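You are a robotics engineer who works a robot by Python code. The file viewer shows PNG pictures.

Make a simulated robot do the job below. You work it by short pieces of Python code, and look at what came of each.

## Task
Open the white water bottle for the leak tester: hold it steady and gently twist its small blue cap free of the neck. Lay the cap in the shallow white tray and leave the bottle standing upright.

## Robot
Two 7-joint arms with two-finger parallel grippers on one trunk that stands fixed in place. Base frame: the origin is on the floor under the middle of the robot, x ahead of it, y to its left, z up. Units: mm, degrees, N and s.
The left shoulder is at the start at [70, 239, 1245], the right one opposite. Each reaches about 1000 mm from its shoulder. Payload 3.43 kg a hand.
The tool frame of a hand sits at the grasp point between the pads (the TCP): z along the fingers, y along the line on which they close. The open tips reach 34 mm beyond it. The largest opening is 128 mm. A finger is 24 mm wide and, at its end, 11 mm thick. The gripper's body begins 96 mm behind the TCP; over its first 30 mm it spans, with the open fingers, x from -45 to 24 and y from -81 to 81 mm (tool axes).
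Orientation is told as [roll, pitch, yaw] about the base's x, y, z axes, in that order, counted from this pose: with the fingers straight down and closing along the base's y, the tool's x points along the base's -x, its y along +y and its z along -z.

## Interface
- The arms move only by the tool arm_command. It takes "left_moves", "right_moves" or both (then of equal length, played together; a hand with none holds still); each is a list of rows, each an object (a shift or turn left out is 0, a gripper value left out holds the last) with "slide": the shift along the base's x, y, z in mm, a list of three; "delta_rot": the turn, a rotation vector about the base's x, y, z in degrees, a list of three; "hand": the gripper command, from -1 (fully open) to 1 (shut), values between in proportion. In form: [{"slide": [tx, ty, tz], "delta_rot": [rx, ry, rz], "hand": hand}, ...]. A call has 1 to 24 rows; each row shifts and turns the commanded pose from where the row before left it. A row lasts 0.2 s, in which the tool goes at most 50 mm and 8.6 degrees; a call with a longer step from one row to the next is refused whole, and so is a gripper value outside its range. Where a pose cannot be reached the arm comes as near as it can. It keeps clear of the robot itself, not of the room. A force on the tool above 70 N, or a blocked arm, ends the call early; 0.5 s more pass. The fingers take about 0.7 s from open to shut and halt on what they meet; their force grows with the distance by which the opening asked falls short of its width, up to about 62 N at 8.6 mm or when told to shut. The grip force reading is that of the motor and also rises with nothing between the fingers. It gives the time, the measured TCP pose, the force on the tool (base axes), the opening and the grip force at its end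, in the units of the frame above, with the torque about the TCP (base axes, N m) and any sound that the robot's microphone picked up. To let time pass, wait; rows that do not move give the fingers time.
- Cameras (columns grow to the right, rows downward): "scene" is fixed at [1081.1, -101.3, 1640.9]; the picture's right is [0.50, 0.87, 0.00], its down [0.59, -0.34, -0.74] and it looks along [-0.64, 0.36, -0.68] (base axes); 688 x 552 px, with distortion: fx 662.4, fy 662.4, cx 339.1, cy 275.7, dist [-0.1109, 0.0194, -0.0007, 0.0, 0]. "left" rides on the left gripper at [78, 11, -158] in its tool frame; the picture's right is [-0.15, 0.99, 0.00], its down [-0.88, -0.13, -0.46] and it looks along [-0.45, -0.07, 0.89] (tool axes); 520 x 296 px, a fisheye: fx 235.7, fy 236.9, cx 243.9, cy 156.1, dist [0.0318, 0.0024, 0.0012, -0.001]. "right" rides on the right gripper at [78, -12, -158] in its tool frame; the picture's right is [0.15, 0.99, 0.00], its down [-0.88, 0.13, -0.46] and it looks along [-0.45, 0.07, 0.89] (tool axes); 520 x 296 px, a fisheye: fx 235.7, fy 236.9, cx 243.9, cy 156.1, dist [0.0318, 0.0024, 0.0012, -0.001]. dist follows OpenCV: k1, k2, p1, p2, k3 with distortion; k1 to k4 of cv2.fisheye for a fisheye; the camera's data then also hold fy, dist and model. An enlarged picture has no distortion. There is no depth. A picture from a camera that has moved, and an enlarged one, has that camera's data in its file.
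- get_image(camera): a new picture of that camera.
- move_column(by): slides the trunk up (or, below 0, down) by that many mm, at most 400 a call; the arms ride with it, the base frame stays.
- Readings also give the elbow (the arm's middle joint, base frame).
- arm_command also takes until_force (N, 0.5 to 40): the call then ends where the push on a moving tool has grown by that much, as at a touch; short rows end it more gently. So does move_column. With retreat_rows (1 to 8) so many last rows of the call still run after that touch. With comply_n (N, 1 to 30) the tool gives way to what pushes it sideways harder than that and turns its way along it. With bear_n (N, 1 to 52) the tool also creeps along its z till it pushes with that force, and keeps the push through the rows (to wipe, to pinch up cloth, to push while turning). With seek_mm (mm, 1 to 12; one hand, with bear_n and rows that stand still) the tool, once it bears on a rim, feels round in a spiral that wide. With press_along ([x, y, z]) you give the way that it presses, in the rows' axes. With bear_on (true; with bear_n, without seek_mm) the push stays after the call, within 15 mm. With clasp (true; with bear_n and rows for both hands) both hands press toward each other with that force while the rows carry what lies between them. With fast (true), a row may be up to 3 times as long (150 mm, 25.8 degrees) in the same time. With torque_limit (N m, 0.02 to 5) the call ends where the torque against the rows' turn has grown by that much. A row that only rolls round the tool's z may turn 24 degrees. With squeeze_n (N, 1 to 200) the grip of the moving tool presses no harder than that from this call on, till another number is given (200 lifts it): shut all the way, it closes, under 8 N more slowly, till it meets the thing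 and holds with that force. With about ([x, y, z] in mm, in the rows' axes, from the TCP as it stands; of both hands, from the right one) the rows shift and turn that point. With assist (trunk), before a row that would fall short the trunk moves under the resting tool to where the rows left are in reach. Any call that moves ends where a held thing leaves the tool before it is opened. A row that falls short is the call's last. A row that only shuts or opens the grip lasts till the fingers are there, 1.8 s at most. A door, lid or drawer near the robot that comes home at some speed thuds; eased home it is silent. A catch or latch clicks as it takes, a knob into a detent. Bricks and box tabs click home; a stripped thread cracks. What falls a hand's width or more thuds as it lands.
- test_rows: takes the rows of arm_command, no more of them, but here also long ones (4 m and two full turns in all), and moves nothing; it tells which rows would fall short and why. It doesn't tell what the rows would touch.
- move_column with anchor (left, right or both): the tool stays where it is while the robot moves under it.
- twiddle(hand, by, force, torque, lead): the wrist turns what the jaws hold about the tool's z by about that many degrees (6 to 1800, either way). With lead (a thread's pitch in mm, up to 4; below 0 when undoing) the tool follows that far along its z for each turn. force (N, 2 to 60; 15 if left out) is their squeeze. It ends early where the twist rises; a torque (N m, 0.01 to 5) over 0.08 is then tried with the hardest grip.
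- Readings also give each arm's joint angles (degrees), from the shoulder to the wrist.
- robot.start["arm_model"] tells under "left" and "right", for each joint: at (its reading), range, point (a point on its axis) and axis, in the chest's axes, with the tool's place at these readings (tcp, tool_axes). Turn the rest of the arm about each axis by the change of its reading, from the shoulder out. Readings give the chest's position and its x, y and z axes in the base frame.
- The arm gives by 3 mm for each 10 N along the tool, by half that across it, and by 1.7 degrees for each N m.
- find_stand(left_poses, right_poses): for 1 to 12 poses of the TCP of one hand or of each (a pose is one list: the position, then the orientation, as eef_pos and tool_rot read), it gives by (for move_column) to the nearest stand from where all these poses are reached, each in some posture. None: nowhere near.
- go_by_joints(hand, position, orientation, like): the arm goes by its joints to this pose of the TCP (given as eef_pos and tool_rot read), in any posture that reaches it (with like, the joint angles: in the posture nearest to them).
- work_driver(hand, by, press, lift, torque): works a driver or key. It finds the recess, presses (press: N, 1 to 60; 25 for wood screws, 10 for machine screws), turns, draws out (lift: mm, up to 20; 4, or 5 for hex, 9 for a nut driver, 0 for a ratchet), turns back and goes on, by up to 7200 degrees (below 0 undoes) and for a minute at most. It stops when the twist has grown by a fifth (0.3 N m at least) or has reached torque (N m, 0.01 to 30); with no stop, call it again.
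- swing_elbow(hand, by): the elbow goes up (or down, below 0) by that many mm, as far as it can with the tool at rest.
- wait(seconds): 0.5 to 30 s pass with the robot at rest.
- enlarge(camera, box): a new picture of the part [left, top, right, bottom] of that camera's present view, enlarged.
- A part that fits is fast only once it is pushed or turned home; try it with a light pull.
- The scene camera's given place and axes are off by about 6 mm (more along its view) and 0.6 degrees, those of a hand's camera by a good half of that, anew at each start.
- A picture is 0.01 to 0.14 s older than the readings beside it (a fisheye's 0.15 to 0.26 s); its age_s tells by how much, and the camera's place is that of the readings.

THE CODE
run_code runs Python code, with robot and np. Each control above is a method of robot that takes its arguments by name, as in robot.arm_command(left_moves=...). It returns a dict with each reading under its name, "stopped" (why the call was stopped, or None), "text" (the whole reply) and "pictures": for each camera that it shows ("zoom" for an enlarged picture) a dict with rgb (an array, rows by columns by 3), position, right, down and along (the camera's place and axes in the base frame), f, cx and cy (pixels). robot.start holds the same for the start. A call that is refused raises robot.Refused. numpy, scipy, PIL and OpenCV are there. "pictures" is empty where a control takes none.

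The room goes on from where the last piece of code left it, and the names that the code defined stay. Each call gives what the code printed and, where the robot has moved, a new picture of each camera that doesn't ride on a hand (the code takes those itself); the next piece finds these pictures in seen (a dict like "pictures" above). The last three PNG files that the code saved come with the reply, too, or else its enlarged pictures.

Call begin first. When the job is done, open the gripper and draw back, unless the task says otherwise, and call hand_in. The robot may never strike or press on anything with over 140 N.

Request:
begin()

```text
The code runs in /workdir/runs/start0.
time: 0.0
left_eef_pos: [481.4, 475.2, 1218.9]
left_tool_rot: [-0.2, 0.0, 0.1]
left_ft_force: [0.1, 0.4, -0.3]
left_wrist_torque: [0.02, 0.01, 0.01]
left_width: 128.1
left_grasp_force: 0.1
left_joint angles: [-15.6, 121.8, 23.2, 106.7, 120.5, -85.7, 26.4]
left_elbow: [163.5, 597.4, 1465.9]
right_eef_pos: [601.1, -51.5, 1243.6]
right_tool_rot: [-0.1, 0.1, 0.0]
right_ft_force: [0.7, -0.1, 0.7]
right_wrist_torque: [0.0, 0.0, 0.0]
right_width: 128.1
right_grasp_force: 0.1
right_joint angles: [109.8, 19.0, -82.8, 86.4, -71.8, 104.3, -109.2]
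right_elbow: [459.9, -347.6, 1388.4]
trunk travel left (down, up): [-725.0, 215.0]
chest position: [5.5, 1.8, 1244.8]
chest axes: [[1.0, 0.0, -0.0037], [0.0, 1.0, -0.0015], [0.0037, 0.0015, 1.0]]
at 0 s; pictures: scene
```

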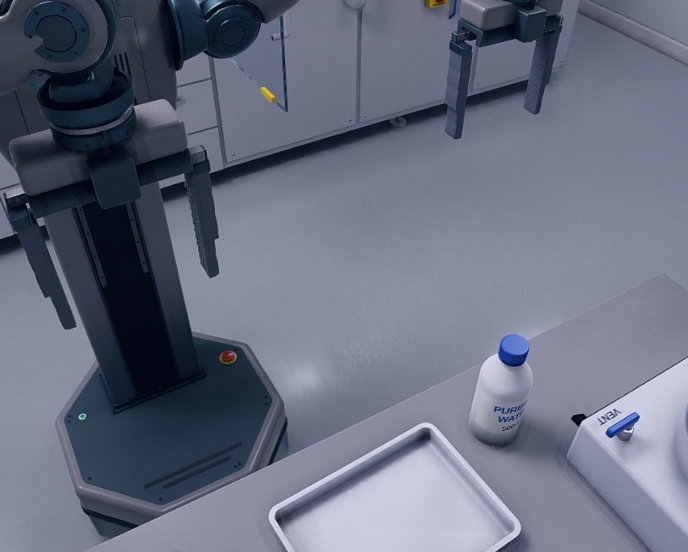

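```python
from PIL import Image
import cv2
print(robot.start.keys())
print(robot.start['arm_model'])
def save(p,name,s=1):
    im=Image.fromarray(p['rgb'])
    if s!=1: im=im.resize((int(im.width*s),int(im.height*s)),Image.LANCZOS)
    im.save(name)
L=robot.get_image(camera='left')['pictures']['left'];R=robot.get_image(camera='right')['pictures']['right']
save(L,'l.png',2);save(R,'r.png',2)
print({k:v for k,v in L.items() if k!='rgb'})
S=robot.start['pictures']['scene']
print({k:v for k,v in S.items() if k!='rgb'})
z=robot.enlarge(camera='scene',box=[420,310,580,470])
save(z['pictures']['zoom'],'z.png')
print({k:v for k,v in z['pictures']['zoom'].items() if k!='rgb'})
```

```text
dict_keys(['stopped', 'text', 'time', 'left_eef_pos', 'left_tool_rot', 'left_ft_force', 'left_wrist_torque', 'left_width', 'left_grasp_force', 'left_joint angles', 'left_elbow', 'right_eef_pos', 'right_tool_rot', 'right_ft_force', 'right_wrist_torque', 'right_width', 'right_grasp_force', 'right_joint angles', 'right_elbow', 'trunk travel left (down, up)', 'chest position', 'chest axes', 'pictures', 'arm_model'])
{'left': {'at': [-15.57, 121.83, 23.23, 106.65, 120.55, -85.65, 26.43], 'range': [[-66.0, 170.0], [-23.0, 147.0], [-147.0, 147.0], [2.0, 144.0], [-164.0, 164.0], [-115.0, 115.0], [-172.0, 172.0]], 'point': [[65.4, 161.5, 0.8], [65.4, 237.6, 1.0], [83.4, 346.7, 66.5], [157.1, 594.5, 222.0], [266.8, 571.4, 231.1], [471.5, 470.1, 215.1], [471.9, 470.2, 160.1]], 'axis': [[0.0, -1.0, -0.0015], [0.9643, 0.0004, -0.2648], [-0.1397, -0.8488, -0.5099], [0.1735, 0.486, -0.8566], [-0.894, 0.4426, 0.07], [-0.444, -0.896, -0.0049], [-0.0074, -0.0018, 1.0]], 'slides': [False, False, False, False, False, False, False], 'tcp': [473.2, 470.5, -20.9], 'tool_axes': [[-1.0, -0.0012, -0.0074], [-0.0012, 1.0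, 0.0018], [0.0074, 0.0018, -1.0]]}, 'right': {'at': [109.76, 19.03, -82.77, 86.36, -71.82, 104.26, -109.18], 'range': [[-66.0, 170.0], [-23.0, 147.0], [-147.0, 147.0], [2.0, 144.0], [-164.0, 164.0], [-115.0, 115.0], [-172.0, 172.0]], 'point': [[65.4, -165.1, 0.4], [65.4, -241.3, 0.3], [179.6, -283.2, 41.7], [454.6, -350.5, 145.9], [517.1, -264.6, 182.9], [589.6, -55.2, 240.1], [590.0, -55.0, 185.1]], 'axis': [[0.0, -1.0, -0.0015], [0.3416, 0.0014, -0.9398], [0.8885, -0.3265, 0.3224], [-0.3774, -0.1203, 0.9182], [0.3169, 0.9149, 0.2501], [-0.9445, 0.3286, -0.0054], [0.0064, 0.0019, -1.0]], 'slides': [False, False, False, False, False, False, False], 'tcp': [591.1, -54.7, 4.1], 'tool_axes': [[-1.0, 0.0001, -0.0064], [0.0001, 1.0, 0.0019], [0.0064, 0.0019, -1.0]]}}
{'position': array([ 403.5,  485.6, 1375.6]), 'right': array([ 1.456e-01,  9.893e-01, -9.000e-04]), 'down': array([ 0.8805, -0.1292,  0.4561]), 'along': array([ 0.4511, -0.0672, -0.8899]), 'f': 235.7, 'cx': 243.9, 'cy': 156.1, 'fy': 236.9, 'dist': array([ 0.0318,  0.0024,  0.0012, -0.001 ]), 'model': 'fisheye', 'age_s': 0.182}
{'position': array([1081.1, -101.3, 1640.9]), 'right': array([0.4952, 0.8688, 0.    ]), 'down': array([ 0.589 , -0.3357, -0.7351]), 'along': array([-0.6387,  0.364 , -0.678 ]), 'f': 662.4, 'cx': 339.1, 'cy': 275.7, 'fy': 662.4, 'dist': array([-0.1109,  0.0194, -0.0007,  0.    ,  0.    ]), 'model': 'radial', 'age_s': 0.035}
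{'position': array([1081.1, -101.3, 1640.9]), 'right': array([0.4952, 0.8688, 0.    ]), 'down': array([ 0.589 , -0.3357, -0.7351]), 'along': array([-0.6387,  0.364 , -0.678 ]), 'f': 2199.1, 'cx': -200.7, 'cy': -114.2, 'age_s': 0.035}
at 0 s; pictures: l.png, r.png, z.png
```

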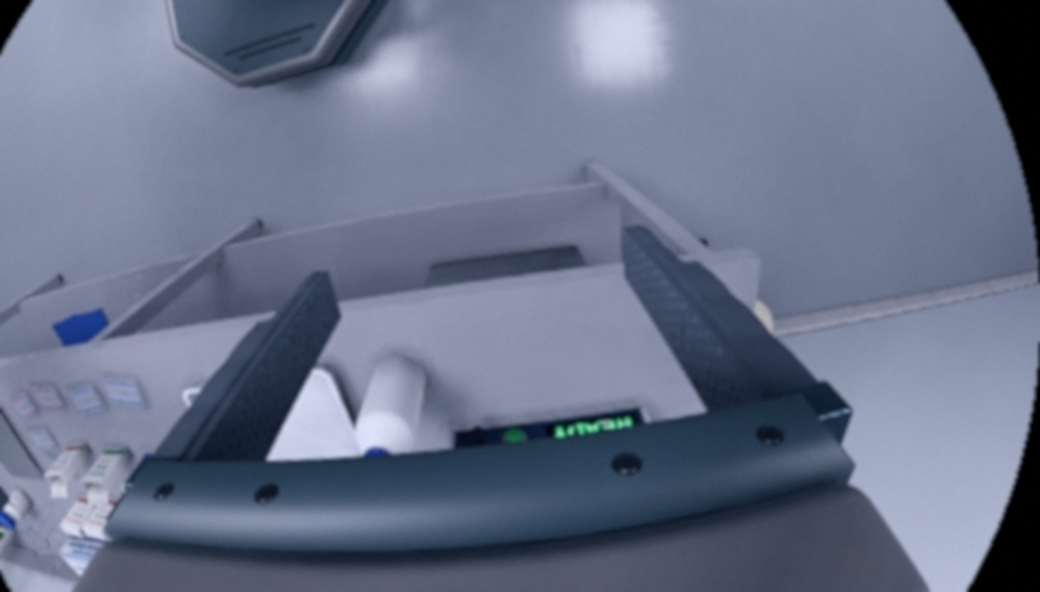

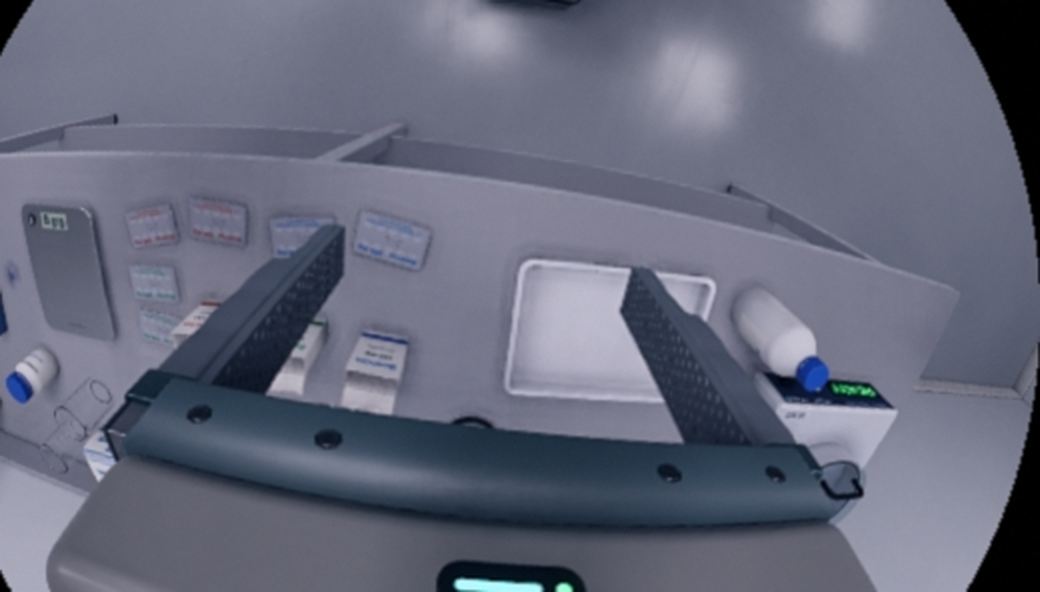

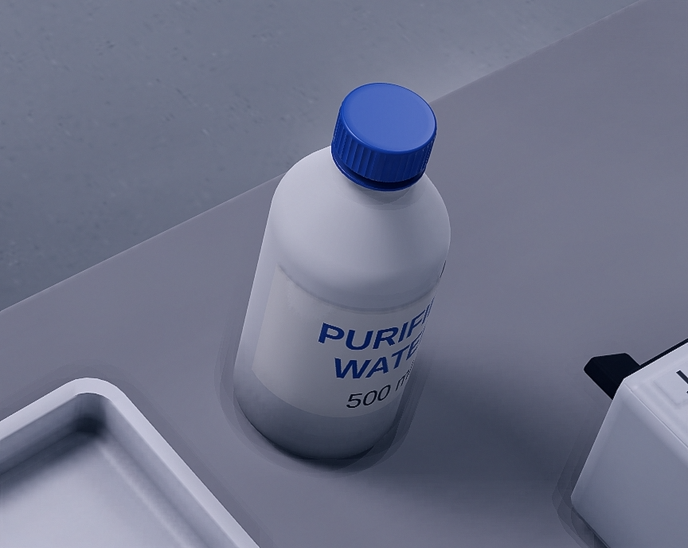

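```python
from scipy.spatial.transform import Rotation as Rot
def ray(p,u,v):
    fx=p['f'];fy=p.get('fy',fx)
    K=np.array([[fx,0,p['cx']],[0,fy,p['cy']],[0,0,1.]])
    pt=np.array([[[u,v]]],float)
    m=p.get('model')
    if m=='fisheye': x,y=cv2.fisheye.undistortPoints(pt,K,np.array(p['dist'],float))[0,0]
    elif m=='radial': x,y=cv2.undistortPoints(pt,K,np.array(p['dist'],float))[0,0]
    else: x,y=(u-p['cx'])/fx,(v-p['cy'])/fy
    d=x*p['right']+y*p['down']+p['along']
    return np.array(p['position'],float),d/np.linalg.norm(d)
def proj(p,P):
    P=np.atleast_2d(np.array(P,float))-p['position']
    c=np.stack([P@p['right'],P@p['down'],P@p['along']],1)
    fx=p['f'];fy=p.get('fy',fx)
    K=np.array([[fx,0,p['cx']],[0,fy,p['cy']],[0,0,1.]])
    m=p.get('model')
    if m=='fisheye': return cv2.fisheye.projectPoints(c[None],np.zeros(3),np.zeros(3),K,np.array(p['dist'],float))[0][0]
    d=np.array(p['dist'],float) if m=='radial' else np.zeros(5)
    return cv2.projectPoints(c,np.zeros(3),np.zeros(3),K,d)[0][:,0]
def tri(*rs):
    A=np.zeros((3,3));b=np.zeros(3)
    for o,d in rs:
        M=np.eye(3)-np.outer(d,d);A+=M;b+=M@o
    P=np.linalg.solve(A,b)
    return P,[round(float(np.linalg.norm(np.cross(P-o,d))),1) for o,d in rs]
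def onz(r,z):
    o,d=r;return o+d*(z-o[2])/d[2]
np.set_printoptions(precision=1,suppress=True)
Z=z['pictures']['zoom']
print('cap',tri(ray(Z,387,117),ray(R,408,187.5)))
print('tray c1',tri(ray(S,428,424),ray(R,357,140)))
print('tray c2',tri(ray(S,269,514),ray(R,261,130)))
print('tray c3',tri(ray(S,522,530),ray(R,350,200)))
print('table corner',tri(ray(S,664,274),ray(R,479.5,145.5)),tri(ray(S,664,274),ray(L,378,126)))
z2=robot.enlarge(camera='right',box=[340,110,470,250])['pictures']['zoom'];save(z2,'z.png')
z3=robot.enlarge(camera='left',box=[130,150,350,250])['pictures']['zoom'];save(z3,'z3.png')
z4=robot.enlarge(camera='scene',box=[400,270,688,552])['pictures']['zoom'];save(z4,'z4.png')
```

```text
cap (array([ 729.1,  341.2, 1038.5]), [4.1, 4.1])
tray c1 (array([692.9, 254.7, 891.2]), [4.0, 4.0])
tray c2 (array([706.1,   9.2, 895.3]), [5.8, 5.8])
tray c3 (array([871.3, 282.4, 894.5]), [13.9, 13.9])
table corner (array([627.9, 830.5, 853.3]), [2.2, 2.2]) (array([633.2, 804.7, 866.3]), [9.7, 9.7])
at 0 s; pictures: z.png, z3.png, z4.png
```

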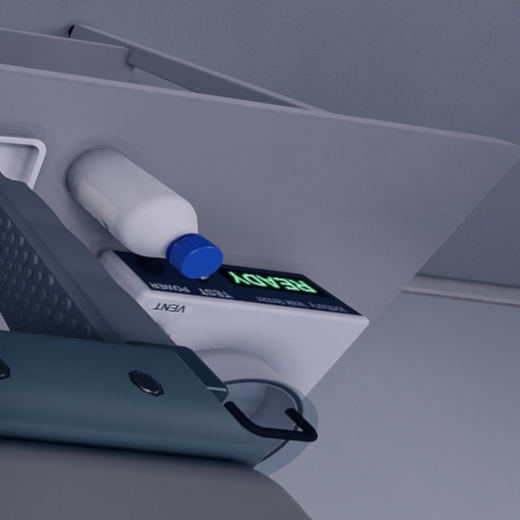

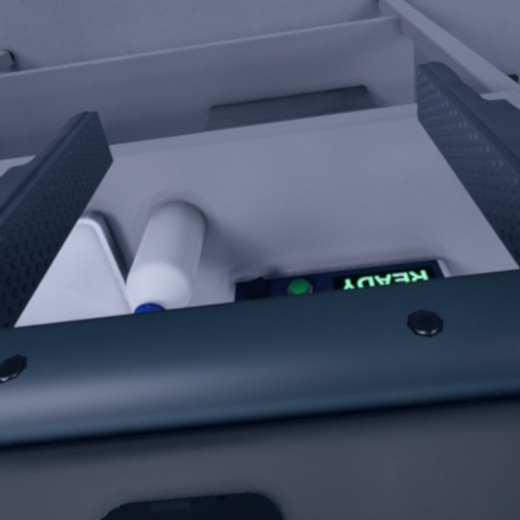

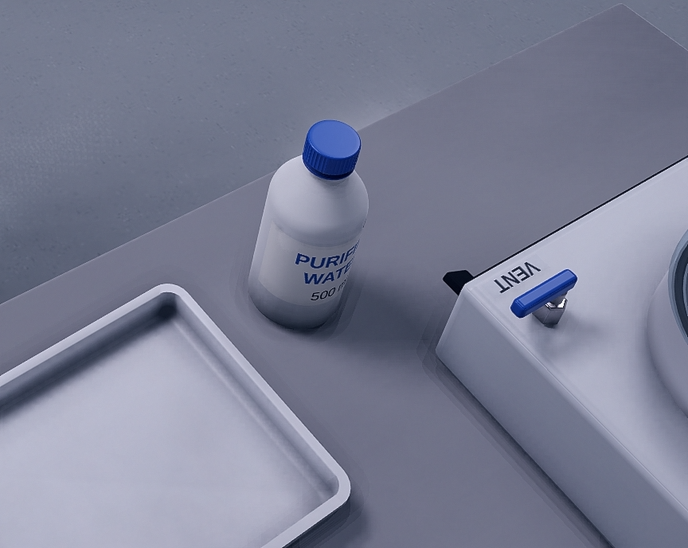

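```python
R0=np.diag([-1.,1,-1])
def Rm(rpy): return Rot.from_euler('xyz',rpy,degrees=True).as_matrix()@R0
def rpy(M): return Rot.from_matrix(M@R0.T).as_euler('xyz',degrees=True)
st=robot.start
def show(r,h=None):
    print('t',r['time'],'stopped',r['stopped'])
    for s in ([h] if h else ['left','right']):
        print(s,np.array(r[s+'_eef_pos']),np.array(r[s+'_tool_rot']),'F',r[s+'_ft_force'],'T',r[s+'_wrist_torque'],'w',r[s+'_width'],'g',r[s+'_grasp_force'],'\n   q',r[s+'_joint angles'],'elb',r[s+'_elbow'])
def mkrows(h,pos,rot=None,step=30,astep=6,hand=None):
    p0=np.array(st[h+'_eef_pos']);dp=np.array(pos,float)-p0
    rv=np.zeros(3)
    if rot is not None:
        M=Rm(rot) if np.shape(rot)==(3,) else rot
        rv=Rot.from_matrix(M@Rm(st[h+'_tool_rot']).T).as_rotvec(degrees=True)
    n=int(max(1,np.ceil(np.linalg.norm(dp)/step),np.ceil(np.linalg.norm(rv)/astep)))
    rows=[{'slide':(dp/n).tolist(),'delta_rot':(rv/n).tolist()} for i in range(n)]
    if hand is not None:
        for r in rows:r['hand']=hand
    return rows
def cmd(h,rows,**k):
    global st
    for i in range(0,len(rows),24):
        st=robot.arm_command(**{h+'_moves':rows[i:i+24]},**k)
        if st['stopped']:break
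    return st
def go(h,pos,rot=None,step=30,astep=6,hand=None,**k):
    cmd(h,mkrows(h,pos,rot,step,astep,hand),**k);show(st,h);return st
def pic(c): return robot.get_image(camera=c)['pictures'][c]
def zoom(c,box): return robot.enlarge(camera=c,box=[int(b) for b in box])['pictures']['zoom']
print('tester corner',onz(ray(S,568,456),870),onz(ray(S,640,552),870))
print('bottle base',onz(ray(Z,318,410),870))
go('left',[690,341,1190],[0,0,0])
L1=pic('left');save(L1,'l.png',2)
c=proj(L1,[729,341,980])[0];print(c)
ZL1=zoom('left',[c[0]-60,c[1]-60,c[0]+60,c[1]+60]);save(ZL1,'z.png')
```

```text
tester corner [819.4 403.1 870. ] [968. 385. 870.]
bottle base [736.4 340.4 870. ]
t 3.2 stopped None
left [ 689.2  336.8 1190.9] [-0.2  0.   0.1] F [-0.7, -0.2, 0.7] T [-0.02, 0.0, 0.01] w 128.1 g 0.1 
   q [-50.2, 146.5, 44.4, 75.3, 126.9, -80.8, 25.5] elb [369.5, 460.7, 1464.6]
[251.  117.3]
at 3 s; pictures: scene, l.png, z.png
```

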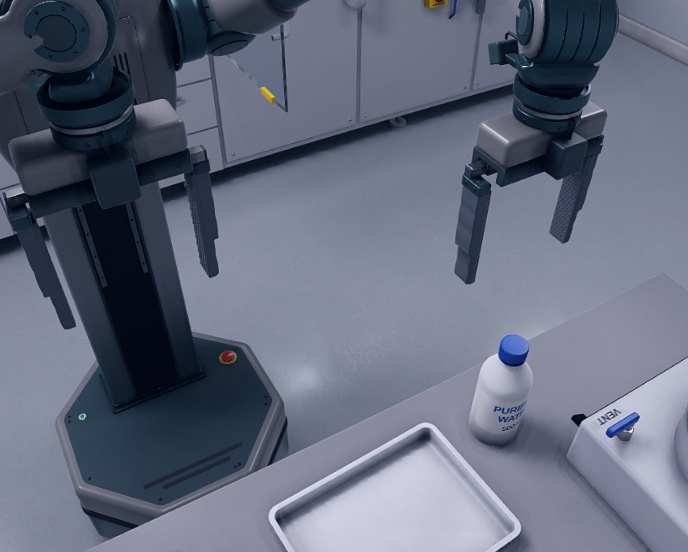

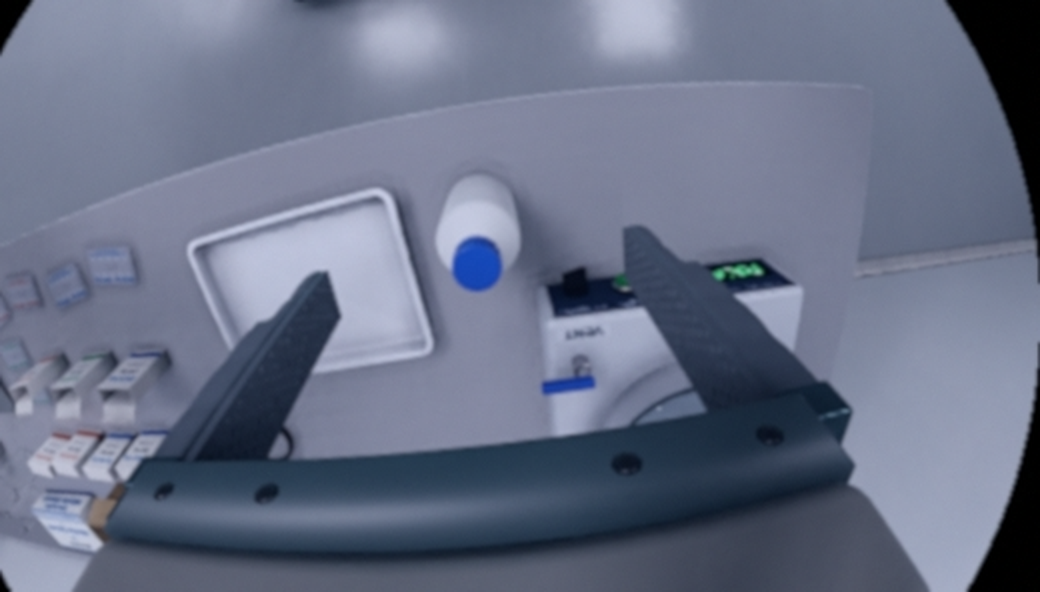

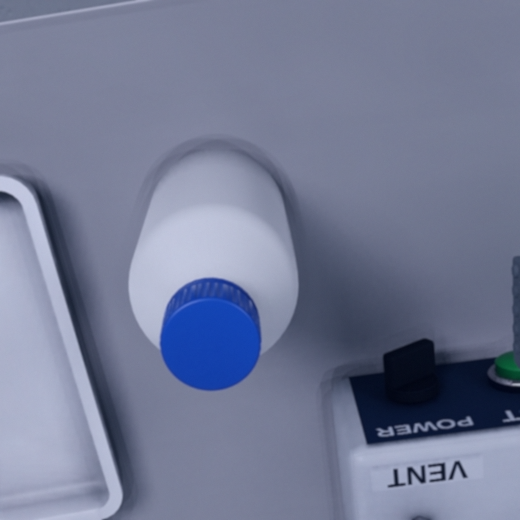

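```python
print('cap S+L',tri(ray(Z,387,117),ray(ZL1,210,343.5)))
print('cap all',tri(ray(Z,387,117),ray(ZL1,210,343.5),ray(z2,202,262)))
print('cap L+R',tri(ray(ZL1,210,343.5),ray(z2,202,262)))
print('c1',tri(ray(S,428,424),ray(L1,192.5,94.5),ray(R,357,140)))
print('c2',tri(ray(S,269,514),ray(L1,94.5,122),ray(R,261,130)))
print('c3',tri(ray(S,522,530),ray(L1,216.5,176)))
print('table corner',tri(ray(S,664,274),ray(R,479.5,145.5),ray(L1,434.5,44)))
for zz in (1030,1040):
    print(zz,np.linalg.norm(onz(ray(ZL1,160,343),zz)-onz(ray(ZL1,261,343),zz)), np.linalg.norm(onz(ray(ZL1,128,285),zz-55)-onz(ray(ZL1,299,285),zz-55)))
def side(yaw,pitch,camup=True):
    a=np.radians(yaw);p=np.radians(pitch)
    zt=np.array([np.cos(a)*np.cos(p),np.sin(a)*np.cos(p),-np.sin(p)])
    yt=np.array([-np.sin(a),np.cos(a),0])
    xt=np.cross(yt,zt)
    if (xt[2]>0)!=camup: xt=-xt;yt=-yt
    return np.stack([xt,yt,zt],1)
for cu in (True,False):
  for yaw in (30,50):
    M=side(yaw,20,cu)
    print(cu,yaw,rpy(M),robot.find_stand(right_poses=[[729,341,940,*rpy(M)]],left_poses=[[729,341,1040,0,0,0]]))
```

```text
cap S+L (array([ 731.7,  328. , 1053.9]), [7.5, 7.5])
cap all (array([ 729.8,  328.8, 1050.2]), [8.8, 6.9, 3.7])
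cap L+R (array([ 725.1,  322.7, 1053.8]), [1.4, 1.4])
c1 (array([692.4, 243.1, 906.1]), [11.1, 8.3, 4.5])
c2 (array([704.6,   4.9, 908.1]), [11.0, 7.4, 4.6])
c3 (array([876.5, 252.6, 911.9]), [7.1, 7.1])
table corner (array([628.5, 819.1, 856.7]), [7.2, 1.4, 7.8])
1030 36.467899637694515 70.30117121130411
1040 35.32291063808084 68.41894440511126
True 30 [   0.   70. -150.] {'stopped': None, 'text': 'by: -100.0', 'by': -100.0, 'pictures': {}}
True 50 [   0.   70. -130.] {'stopped': None, 'text': 'by: -100.0', 'by': -100.0, 'pictures': {}}
False 30 [  0. -70.  30.] {'stopped': None, 'text': 'by: -100.0', 'by': -100.0, 'pictures': {}}
False 50 [  0. -70.  50.] {'stopped': None, 'text': 'by: -100.0', 'by': -100.0, 'pictures': {}}
at 3 s; pictures: scene
```

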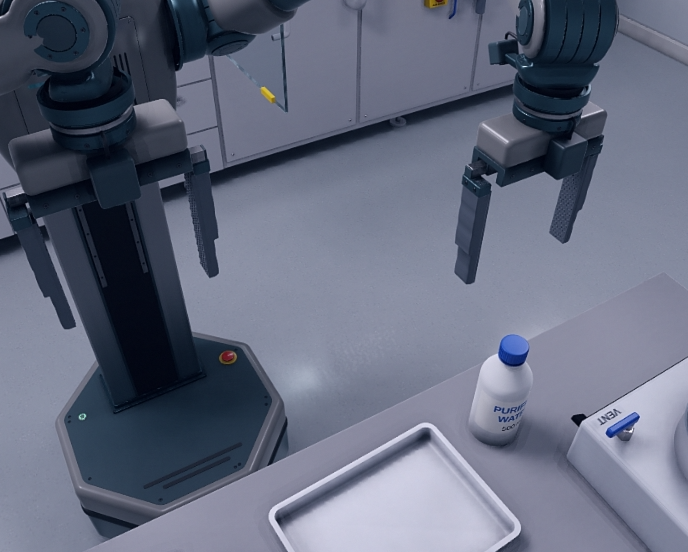

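```python
views=[]
def view(h,P=[727,325,1030],half=45):
    p=pic(h);c=proj(p,P)[0]
    zz=zoom(h,[c[0]-half,c[1]-half,c[0]+half,c[1]+half])
    views.append(dict(h=h,p=p,z=zz,pos=np.array(st[h+'_eef_pos']),rot=np.array(st[h+'_tool_rot'])))
    return zz
view('left')
print(robot.test_rows(left_moves=mkrows('left',[727,325,1135],[0,0,0]))['text'])
go('left',[727,325,1135],[0,0,0]);view('left')
go('left',[727,325,1135],[0,0,70]);view('left')
go('left',[727,325,1135],[0,0,-70]);view('left')
def sheet(ims,name,cols=2):
    h=max(i.shape[0] for i in ims);w=max(i.shape[1] for i in ims)
    rows=(len(ims)+cols-1)//cols
    A=np.zeros((h*rows,w*cols,3),np.uint8)
    for k,i in enumerate(ims):A[k//cols*h:k//cols*h+i.shape[0],k%cols*w:k%cols*w+i.shape[1]]=i
    Image.fromarray(A).save(name)
sheet([v['z']['rgb'] for v in views],'z.png')
sheet([v['p']['rgb'] for v in views],'p.png')
```

```text
every row is in reach
t 4.5 stopped None
left [ 726.   326.9 1135.6] [ 0.3 -0.1  0. ] F [0.4, 0.3, 0.6] T [0.0, 0.04, 0.01] w 128.1 g 0.0 
   q [-63.0, 146.1, 58.0, 69.4, 116.0, -83.6, 27.9] elb [405.7, 455.8, 1399.5]
t 7.5 stopped None
left [ 729.1  325.5 1134.7] [ 0.1  0.2 69.6] F [-0.4, -0.5, 0.3] T [0.0, 0.02, 0.02] w 128.1 g 0.1 
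   q [-63.6, 146.5, 58.7, 68.3, 116.2, -84.1, 97.0] elb [409.4, 453.5, 1395.4]
t 12.8 stopped None
left [ 727.3  323.7 1134.9] [ -0.5  -0.2 -69.7] F [-0.5, 0.2, 0.0] T [0.0, -0.01, 0.01] w 128.1 g 0.1 
   q [-66.3, 144.9, 64.8, 68.9, 112.1, -87.0, -40.7] elb [408.3, 461.1, 1376.4]
at 13 s; pictures: scene, z.png, p.png
```

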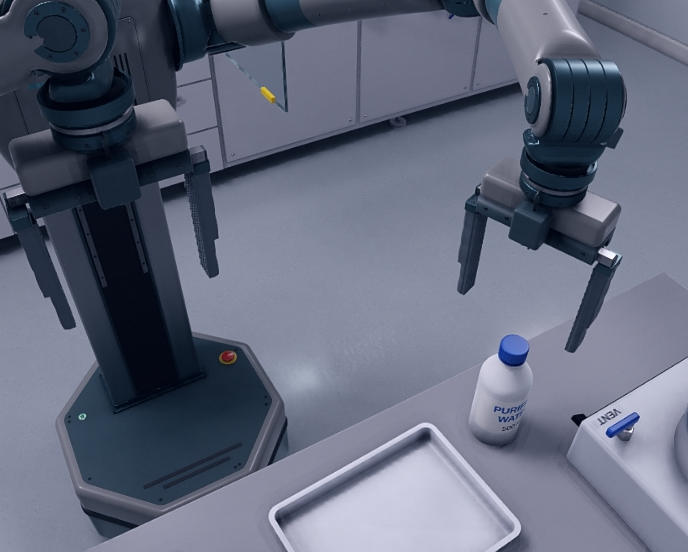

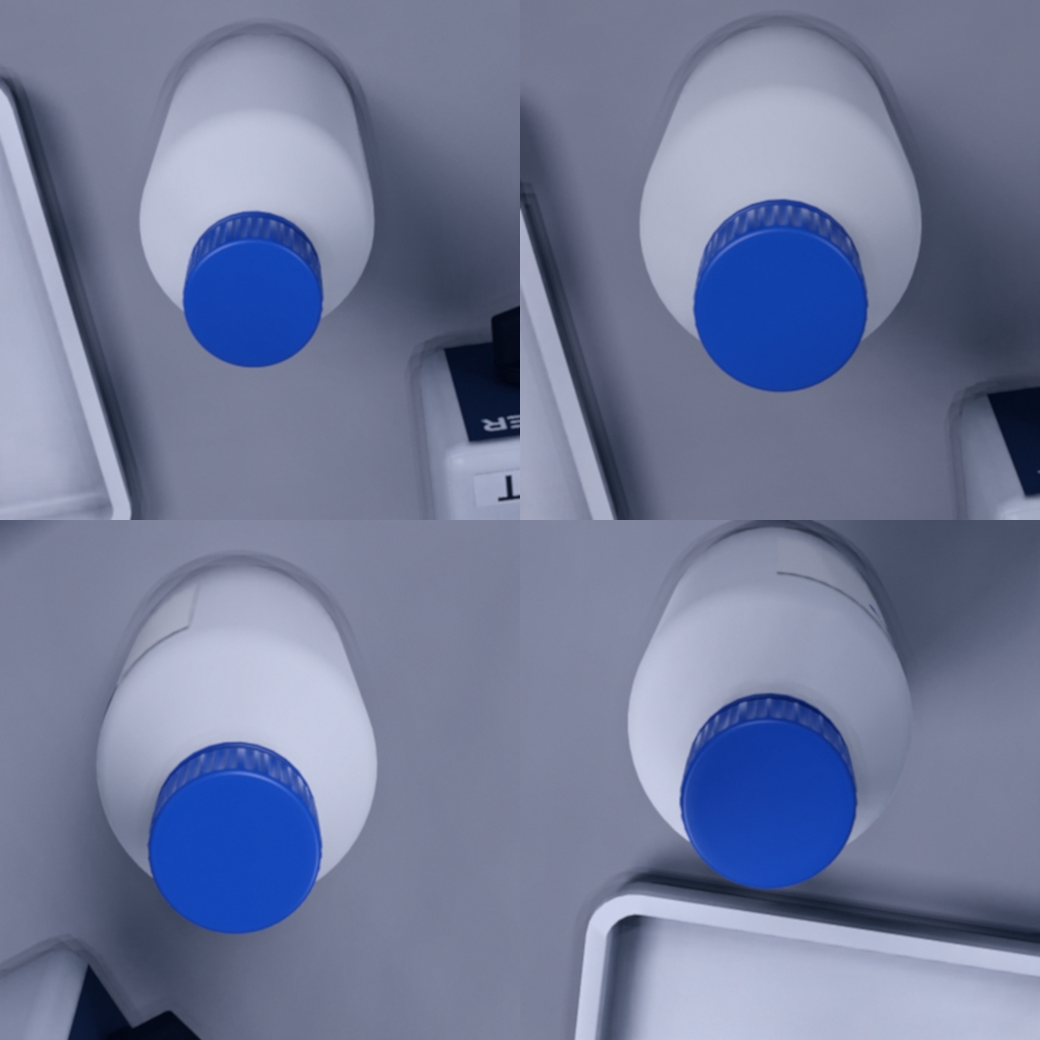

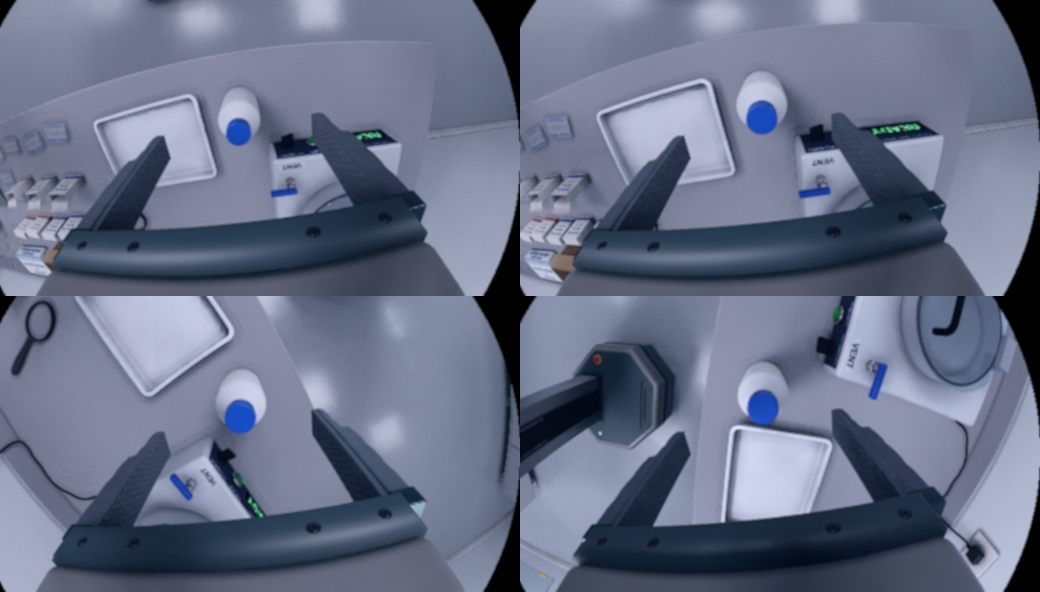

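```python
from scipy.optimize import least_squares
def capedge(p,seed=None):
    a=p['rgb'].astype(float)
    m=((a[...,2]-a[...,0])>55)&(a[...,2]>1.5*a[...,0]+20)&(a[...,2]>80)
    m=cv2.morphologyEx(m.astype(np.uint8),cv2.MORPH_CLOSE,np.ones((7,7),np.uint8))
    cs,_=cv2.findContours(m,cv2.RETR_EXTERNAL,cv2.CHAIN_APPROX_NONE)
    c=max(cs,key=cv2.contourArea)
    return cv2.convexHull(c)[:,0].astype(float)
ang=np.linspace(0,2*np.pi,24,endpoint=False);DIRS=np.stack([np.cos(ang),np.sin(ang)],1)
def corr(p,e):
    A=np.stack([p['right'],p['down'],p['along']],1) if 'A' not in p else p['A']
    q=dict(p);dR=A@Rot.from_rotvec(e[:3],degrees=True).as_matrix()@A.T
    q['position']=p['position']+A@e[3:]
    for k in('right','down','along'):q[k]=dR@p[k]
    return q
th=np.linspace(0,2*np.pi,90,endpoint=False)
def cyl(c,r,h):
    ring=np.stack([np.cos(th)*r,np.sin(th)*r,0*th],1)
    return np.vstack([c+ring*(r-0.5)/r,c+ring-[0,0,1.0],c+ring-[0,0,h]])
obs=[(v['h'],v['z'],(capedge(v['z'])@DIRS.T).max(0)+.5) for v in views]
obs.append(('right',z2,(capedge(z2)@DIRS.T).max(0)+.5))
print(z2['right'],R['right'],views[0]['z']['right'],views[0]['p']['right'])
def res(x):
    c=x[:3];r,h=x[3:5];E={'left':x[5:11],'right':x[11:17],'scene':x[17:23]}
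    out=[]
    for hh,p,s in obs:
        out+=list(((proj(corr(p,E[hh]),cyl(c,r,h))@DIRS.T).max(0)-s)/3.)
    out+=list((proj(corr(Z,E['scene']),c)[0]-[387,117])/1.5)
    for k in E: out+=list(E[k][:3]/(.6 if k=='scene' else .35))+list(E[k][3:]/(6 if k=='scene' else 3))
    return np.array(out)
x0=np.r_[727,325,1050,17,18,np.zeros(18)]
f=least_squares(res,x0);print(f.x,f.cost)
print(np.sqrt(np.diag(np.linalg.inv(f.jac.T@f.jac))))
print(f.fun[:120].reshape(5,24)*3)
```

```text
[-0.1  1.  -0. ] [-0.1  1.  -0. ] [ 0.1  1.  -0. ] [ 0.1  1.  -0. ]
[ 729.3  329.7 1051.4   17.2   21.    -0.2    1.1   -0.3    1.2   -1.
   -0.6   -0.1    0.1    0.1    0.1    1.3   -0.6    0.    -0.4    0.
   -2.7   -0.2    0.7] 12.843186408380959
[0.1 0.1 4.1 0.3 1.1 0.2 0.2 0.3 0.9 1.4 2.5 0.3 0.3 0.3 2.7 2.5 2.8 0.4
 0.4 0.6 5.  5.  5.9]
[[ 2.1  1.8  1.6  1.6  0.9  0.5  0.3 -0.4 -0.9 -0.7 -1.6 -2.1 -1.6 -1.
  -1.1 -1.1 -1.  -0.6 -0.3  0.   0.3  0.7  1.1  1. ]
 [-1.8 -1.7 -1.5 -1.2 -0.7 -0.2  1.1  0.8  1.3  2.   1.8  1.9  1.4  2.5
   2.1  1.5  0.6  0.2 -0.7 -1.3 -1.9 -2.1 -2.6 -3. ]
 [ 1.3  1.2  0.9  1.1  0.4  0.1  0.  -0.5 -0.5 -0.1 -0.7 -0.4 -1.3 -0.4
  -0.1  0.  -0.2  0.   0.5  0.   0.3  0.7  0.2  0.3]
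 [ 0.2  1.1  0.9  0.1 -0.6 -1.  -1.1 -1.4 -1.5 -1.  -0.9 -0.1 -0.5  0.6
   0.7  0.5  0.5  0.5  0.5  0.2  0.4  0.3 -0.2 -0.6]
 [ 0.5  0.6  0.3  0.4 -0.   0.1  0.4 -0.3 -0.3  0.5  1.   0.6  0.9 -0.1
  -0.3 -0.   0.   0.1  0.2  0.1  0.1 -0.1  0.2  0.3]]
at 13 s; pictures: none, as the robot has not moved
```

```python
EL=f.x[5:11];ER=f.x[11:17];ES=f.x[17:23]
Sc=corr(S,ES);Rc=corr(R,ER);Lc=corr(L1,EL)
print('c1',tri(ray(Sc,428,424),ray(Lc,192.5,94.5),ray(Rc,357,140)))
print('c2',tri(ray(Sc,269,514),ray(Lc,94.5,122),ray(Rc,261,130)))
print('c3',tri(ray(Sc,522,530),ray(Lc,216.5,176)))
print('table corner',tri(ray(Sc,664,274),ray(Rc,479.5,145.5),ray(Lc,434.5,44)))
go('left',[690,400,1270],[0,0,0])
st=robot.move_column(by=-100);show(st)
B=np.array([729.3,329.7,950])
for cu in (True,False):
  for yaw in (25,45):
    M=side(yaw,15,cu)
    pre=B-M[:,2]*140
    rows=mkrows('right',pre,M,step=4000,astep=60)+[{'slide':(M[:,2]*140).tolist()}]
    print(cu,yaw,robot.test_rows(right_moves=rows)['text'])
```

```text
c1 (array([692.2, 244.5, 904.6]), [1.3, 1.0, 0.8])
c2 (array([706.2,   5.4, 904.1]), [1.7, 1.2, 2.0])
c3 (array([875. , 256.1, 907.3]), [1.9, 1.9])
table corner (array([625.8, 810.8, 866.7]), [2.3, 3.5, 4.3])
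t 16.1 stopped None
left [ 688.8  403.  1272.5] [0.3 0.1 0. ] F [0.1, -0.5, 0.0] T [0.0, 0.0, 0.02] w 128.1 g 0.1 
   q [-50.8, 142.7, 55.6, 63.4, 120.1, -96.6, 18.5] elb [356.0, 479.4, 1457.0]
t 18.0 stopped None
left [ 687.5  402.1 1172.1] [0.3 0.1 0. ] F [-0.6, 0.5, 0.3] T [0.01, 0.03, 0.03] w 128.1 g 0.1 
   q [-51.1, 142.5, 56.5, 63.5, 119.5, -97.1, 18.7] elb [359.7, 480.4, 1354.8]
right [ 599.6  -51.5 1144.3] [-0.1  0.1  0. ] F [0.0, 0.2, -0.5] T [0.02, 0.0, -0.01] w 128.1 g 0.1 
   q [110.0, 18.9, -82.9, 86.3, -71.7, 104.3, -109.1] elb [460.0, -349.0, 1291.3]
True 25 every row is in reach
True 45 every row is in reach
False 25 every row is in reach
False 45 right hand would fall short: row 2, 3 (row 2: joint 5 at its end (1 is at the shoulder); short by 22.0 mm and 6.0 degrees; another posture of the arm reaches the last pose; with assist the robot looks for a place from which the rows are in reach)
at 18 s; pictures: scene
```

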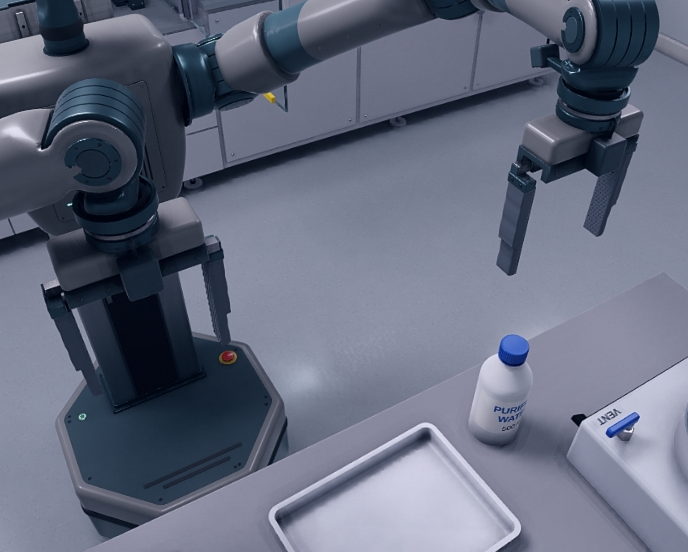

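```python
MR=side(40,15,True)
pre=B-MR[:,2]*190+[0,0,30];print(pre)
rows=mkrows('right',pre,MR,step=25,astep=6.5);print(len(rows))
print(robot.test_rows(right_moves=mkrows('right',pre,MR,step=4000,astep=30))['text'])
go('right',pre,MR,step=25,astep=6.5)
zz=view('right',[729,330,970],half=70)
save(views[-1]['p'],'r.png',2);save(zz,'z.png',1.5)
```

```text
[ 588.7  211.7 1029.2]
23
every row is in reach
t 24.7 stopped None
right [ 588.5  210.2 1030. ] [  -0.1   74.9 -140.3] F [-0.4, -0.4, 0.0] T [0.02, 0.01, 0.0] w 128.1 g 0.0 
   q [114.7, -2.5, -122.9, 118.0, 8.8, -65.1, -52.4] elb [462.9, -193.0, 1306.9]
at 25 s; pictures: scene, r.png, z.png
```

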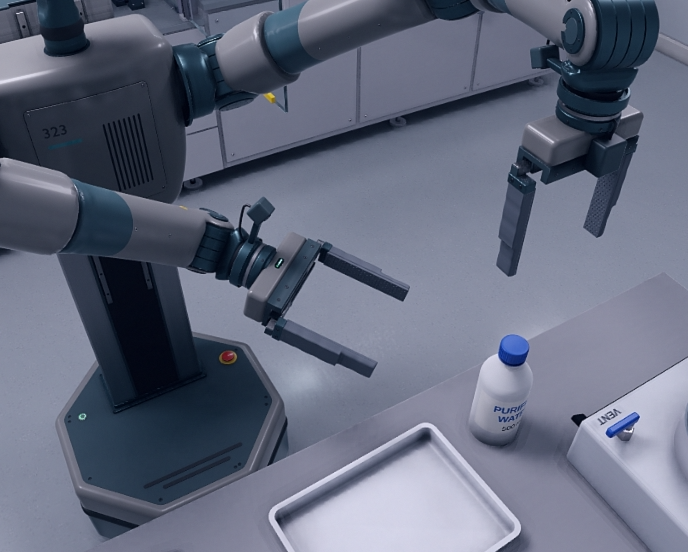

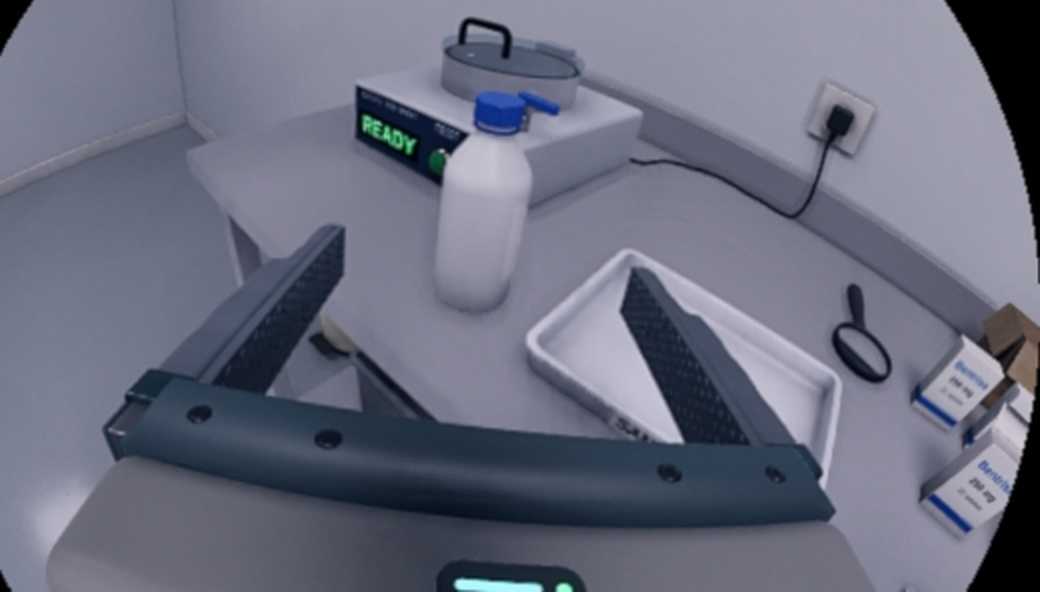

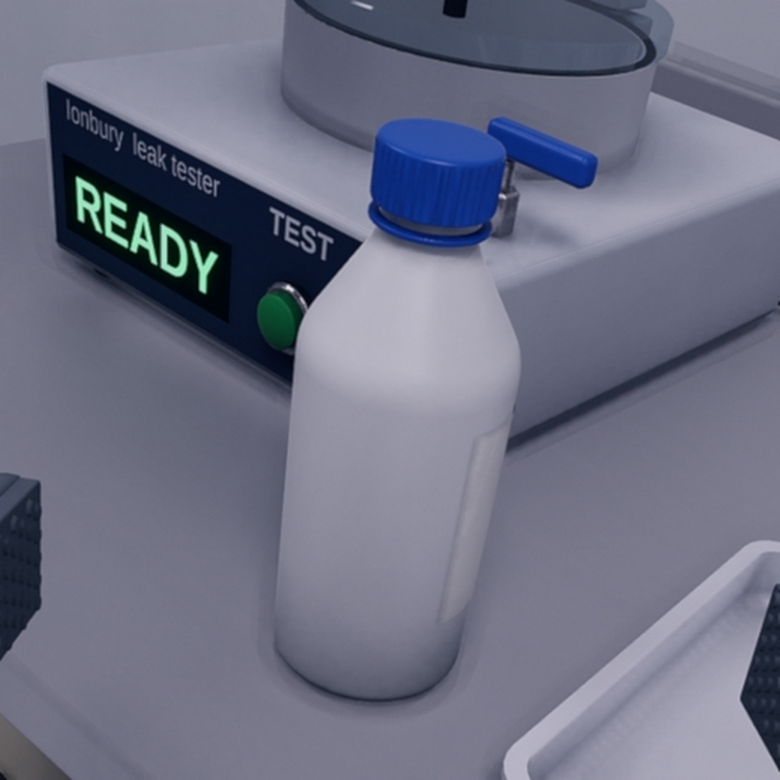

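```python
ZR=views[-1]['z']
def res2(x):
    E=x[11:17]
    return np.r_[res(x),(proj(corr(ZR,E),x[:3])[0]-[440/1.5,144/1.5])/1.5]
f=least_squares(res2,f.x);print(f.x,f.cost)
print(np.sqrt(np.diag(np.linalg.inv(f.jac.T@f.jac)))[:5])
EL=f.x[5:11];ER=f.x[11:17];ES=f.x[17:23];C=f.x[:3].copy()
def oncyl(r,c,rad):
    o,d=r;a=d[:2]@d[:2];b=2*d[:2]@(o[:2]-c[:2]);cc=(o[:2]-c[:2])@(o[:2]-c[:2])-rad**2
    t=(-b-np.sqrt(b*b-4*a*cc))/2/a;return o+t*d
Zc=corr(ZR,ER)
for n,u,v,rad in [('cap top edge',438,170,17),('cap bottom',432,227,17),('ring bottom',429,249,17),('shoulder',405,410,32),('base',366,700,31)]:
    print(n,oncyl(ray(Zc,u/1.5,v/1.5),C,rad))
for u,v in [(287,450),(507,450),(276,600),(470,600)]:
    o,d=ray(Zc,u/1.5,v/1.5);n=np.array([-d[1],d[0]]);n/=np.linalg.norm(n);print('edge dist',n@(C[:2]-o[:2]))
Rn=corr(views[-1]['p'],ER)
Sc=corr(S,ES);Rc=corr(R,ER);Lc=corr(L1,EL)
print('c1',tri(ray(Sc,428,424),ray(Lc,192.5,94.5),ray(Rc,357,140),ray(Rn,264,170)))
print('c3',tri(ray(Sc,522,530),ray(Lc,216.5,176),ray(Rn,314,125)))
```

```text
[ 729.3  329.7 1049.9   17.3   21.    -0.1    1.1   -0.3    1.2   -1.2
   -0.3   -0.1    0.     0.1   -0.6    0.8   -0.8   -0.    -0.4    0.
   -2.7    0.2    0.7] 12.933034408847499
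[0.1 0.1 1.7 0.2 1.1]
cap top edge [ 716.2  318.9 1049.1]
cap bottom [ 716.6  318.4 1035.1]
ring bottom [ 716.7  318.4 1029.4]
shoulder [704.9 309.1 991.1]
base [706.9 308.3 882.6]
edge dist -32.73134411043276
edge dist 34.05696822760983
edge dist -32.41990425402673
edge dist 32.97814619888611
c1 (array([692.8, 244. , 906.1]), [1.6, 1.4, 3.0, 3.4])
c3 (array([875.2, 255.8, 905.1]), [1.7, 2.1, 0.5])
at 25 s; pictures: none, as the robot has not moved
```

```python
B=np.array([729.3,329.7,955])
go('right',B-MR[:,2]*100,MR,step=20)
go('right',B,MR,step=12,until_force=6)
go('right',B,MR,step=12)
p=pic('right');save(p,'r.png',2)
save(zoom('scene',[380,290,600,470]),'z.png')
```

```text
t 27.7 stopped None
right [654.  268.  980.2] [   0.    74.9 -140. ] F [-0.7, 0.7, 0.0] T [-0.01, 0.01, -0.04] w 128.1 g 0.1 
   q [105.7, -7.6, -123.8, 99.1, 5.4, -55.5, -55.2] elb [479.1, -154.7, 1244.0]
t 32.3 stopped None
right [729.7 329.7 955.1] [   0.1   74.9 -140. ] F [-0.2, 0.4, 0.0] T [0.04, 0.0, 0.04] w 128.1 g 0.1 
   q [95.3, -13.1, -119.0, 74.5, 5.9, -41.6, -65.4] elb [477.6, -113.9, 1169.3]
t 32.5 stopped None
right [729.7 329.6 955.3] [   0.    74.9 -140. ] F [0.2, -0.5, -0.4] T [-0.01, 0.0, 0.03] w 128.1 g 0.1 
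   q [95.3, -13.1, -119.0, 74.5, 5.9, -41.6, -65.4] elb [481.2, -115.1, 1168.7]
at 33 s; pictures: scene, r.png, z.png
```

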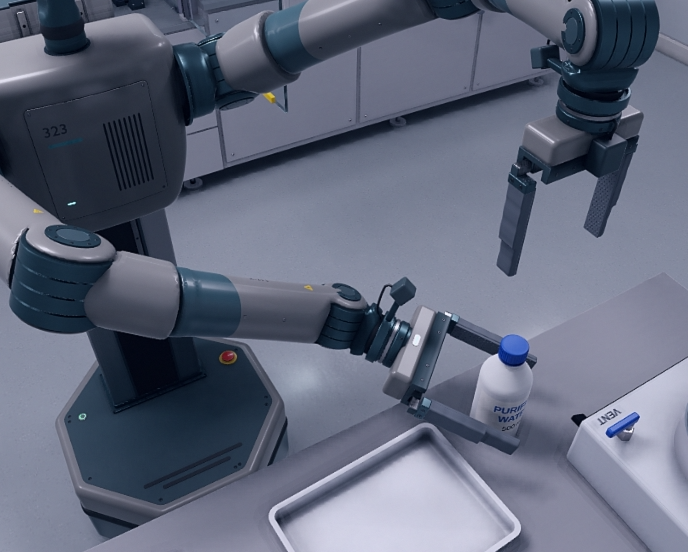

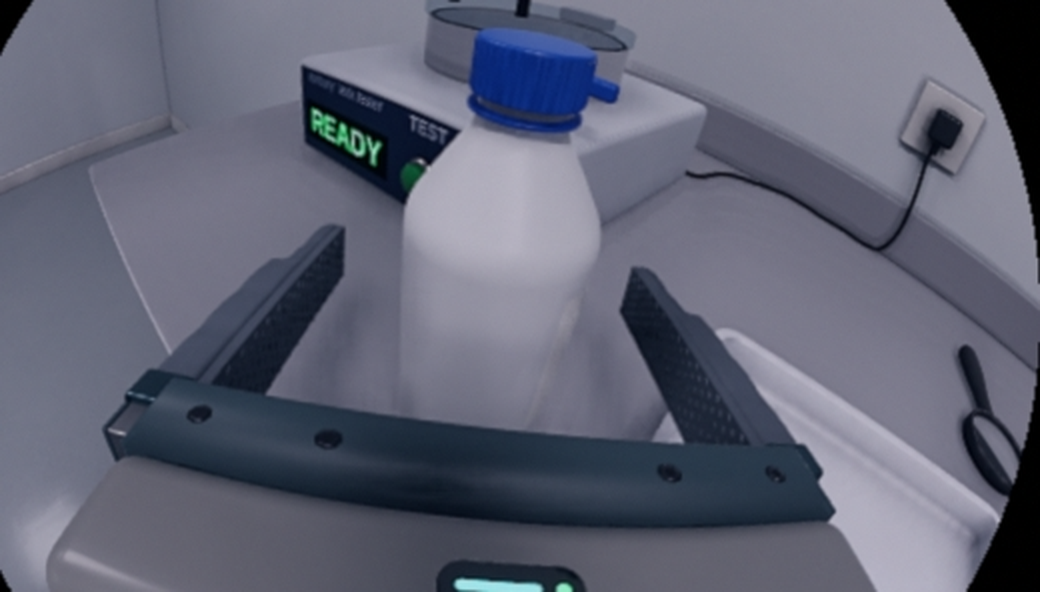

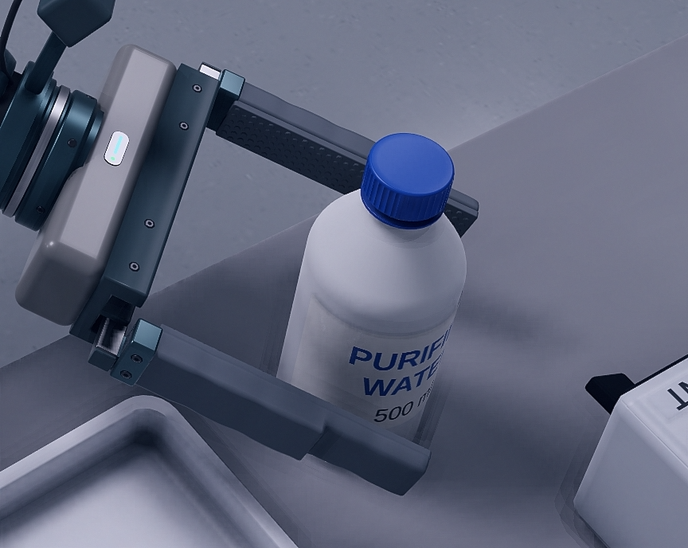

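```python
def hv(w): return 1-2*w/128.
cmd('right',[{'hand':hv(76)}]);show(st,'right')
cmd('right',[{'hand':1},{},{},{}],squeeze_n=12);show(st,'right')
cmd('right',[{'hand':1},{},{},{}],squeeze_n=25);show(st,'right')
print(st['text'])
p=pic('right');save(p,'r.png',2)
ZR2=zoom('right',[215,0,315,100]);save(ZR2,'z.png',1.5)
```

```text
t 33.3 stopped None
right [730.1 329.2 954.7] [  -0.8   75.3 -140.8] F [0.1, 0.5, -0.4] T [0.03, 0.01, 0.01] w 75.5 g 0.0 
   q [94.9, -12.9, -118.8, 74.5, 4.9, -41.8, -65.0] elb [478.2, -115.3, 1164.1]
t 35.1 stopped None
right [730.  329.5 955.3] [  -0.5   75.1 -140.7] F [1.0, 0.7, 2.6] T [0.01, -0.04, 0.02] w 64.7 g 12.6 
   q [95.0, -13.0, -118.8, 74.5, 5.3, -41.8, -65.2] elb [482.0, -115.2, 1163.6]
t 36.0 stopped None
right [730.  329.5 955.3] [  -0.5   75.1 -140.6] F [-1.0, -0.5, 1.8] T [0.03, 0.0, 0.03] w 64.6 g 24.3 
   q [95.0, -13.0, -118.8, 74.4, 5.3, -41.6, -65.2] elb [482.0, -115.2, 1163.6]
time: 36.0
left_eef_pos: [687.9, 401.8, 1171.3]
left_tool_rot: [0.3, 0.1, 0.0]
left_ft_force: [0.4, 0.8, 0.0]
left_mean force: [-0.15, 0.13, 0.07]
left_wrist_torque: [0.0, 0.0, 0.01]
left_width: 128.1
left_grasp_force: 0.1
left_joint angles: [-51.1, 142.5, 56.5, 63.7, 119.5, -97.0, 18.9]
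left_elbow: [359.5, 475.6, 1353.5]
right_eef_pos: [730.0, 329.5, 955.3]
right_tool_rot: [-0.5, 75.1, -140.6]
right_ft_force: [-1.0, -0.5, 1.8]
right_mean force: [0.08, -0.48, 1.95]
right_wrist_torque: [0.03, 0.0, 0.03]
right_width: 64.6
right_grasp_force: 24.3
right_joint angles: [95.0, -13.0, -118.8, 74.4, 5.3, -41.6, -65.2]
right_elbow: [482.0, -115.2, 1163.6]
right joints allow a turn about the tool's z of: [170.0, -130.0]
trunk travel left (down, up): [-625.0, 315.0]
chest position: [5.1, 2.0, 1144.2]
chest axes: [[1.0, 0.0, -0.0043], [0.0, 1.0, -0.0019], [0.0043, 0.0019, 1.0]]
at 36 s; pictures: scene, r.png, z.png
```

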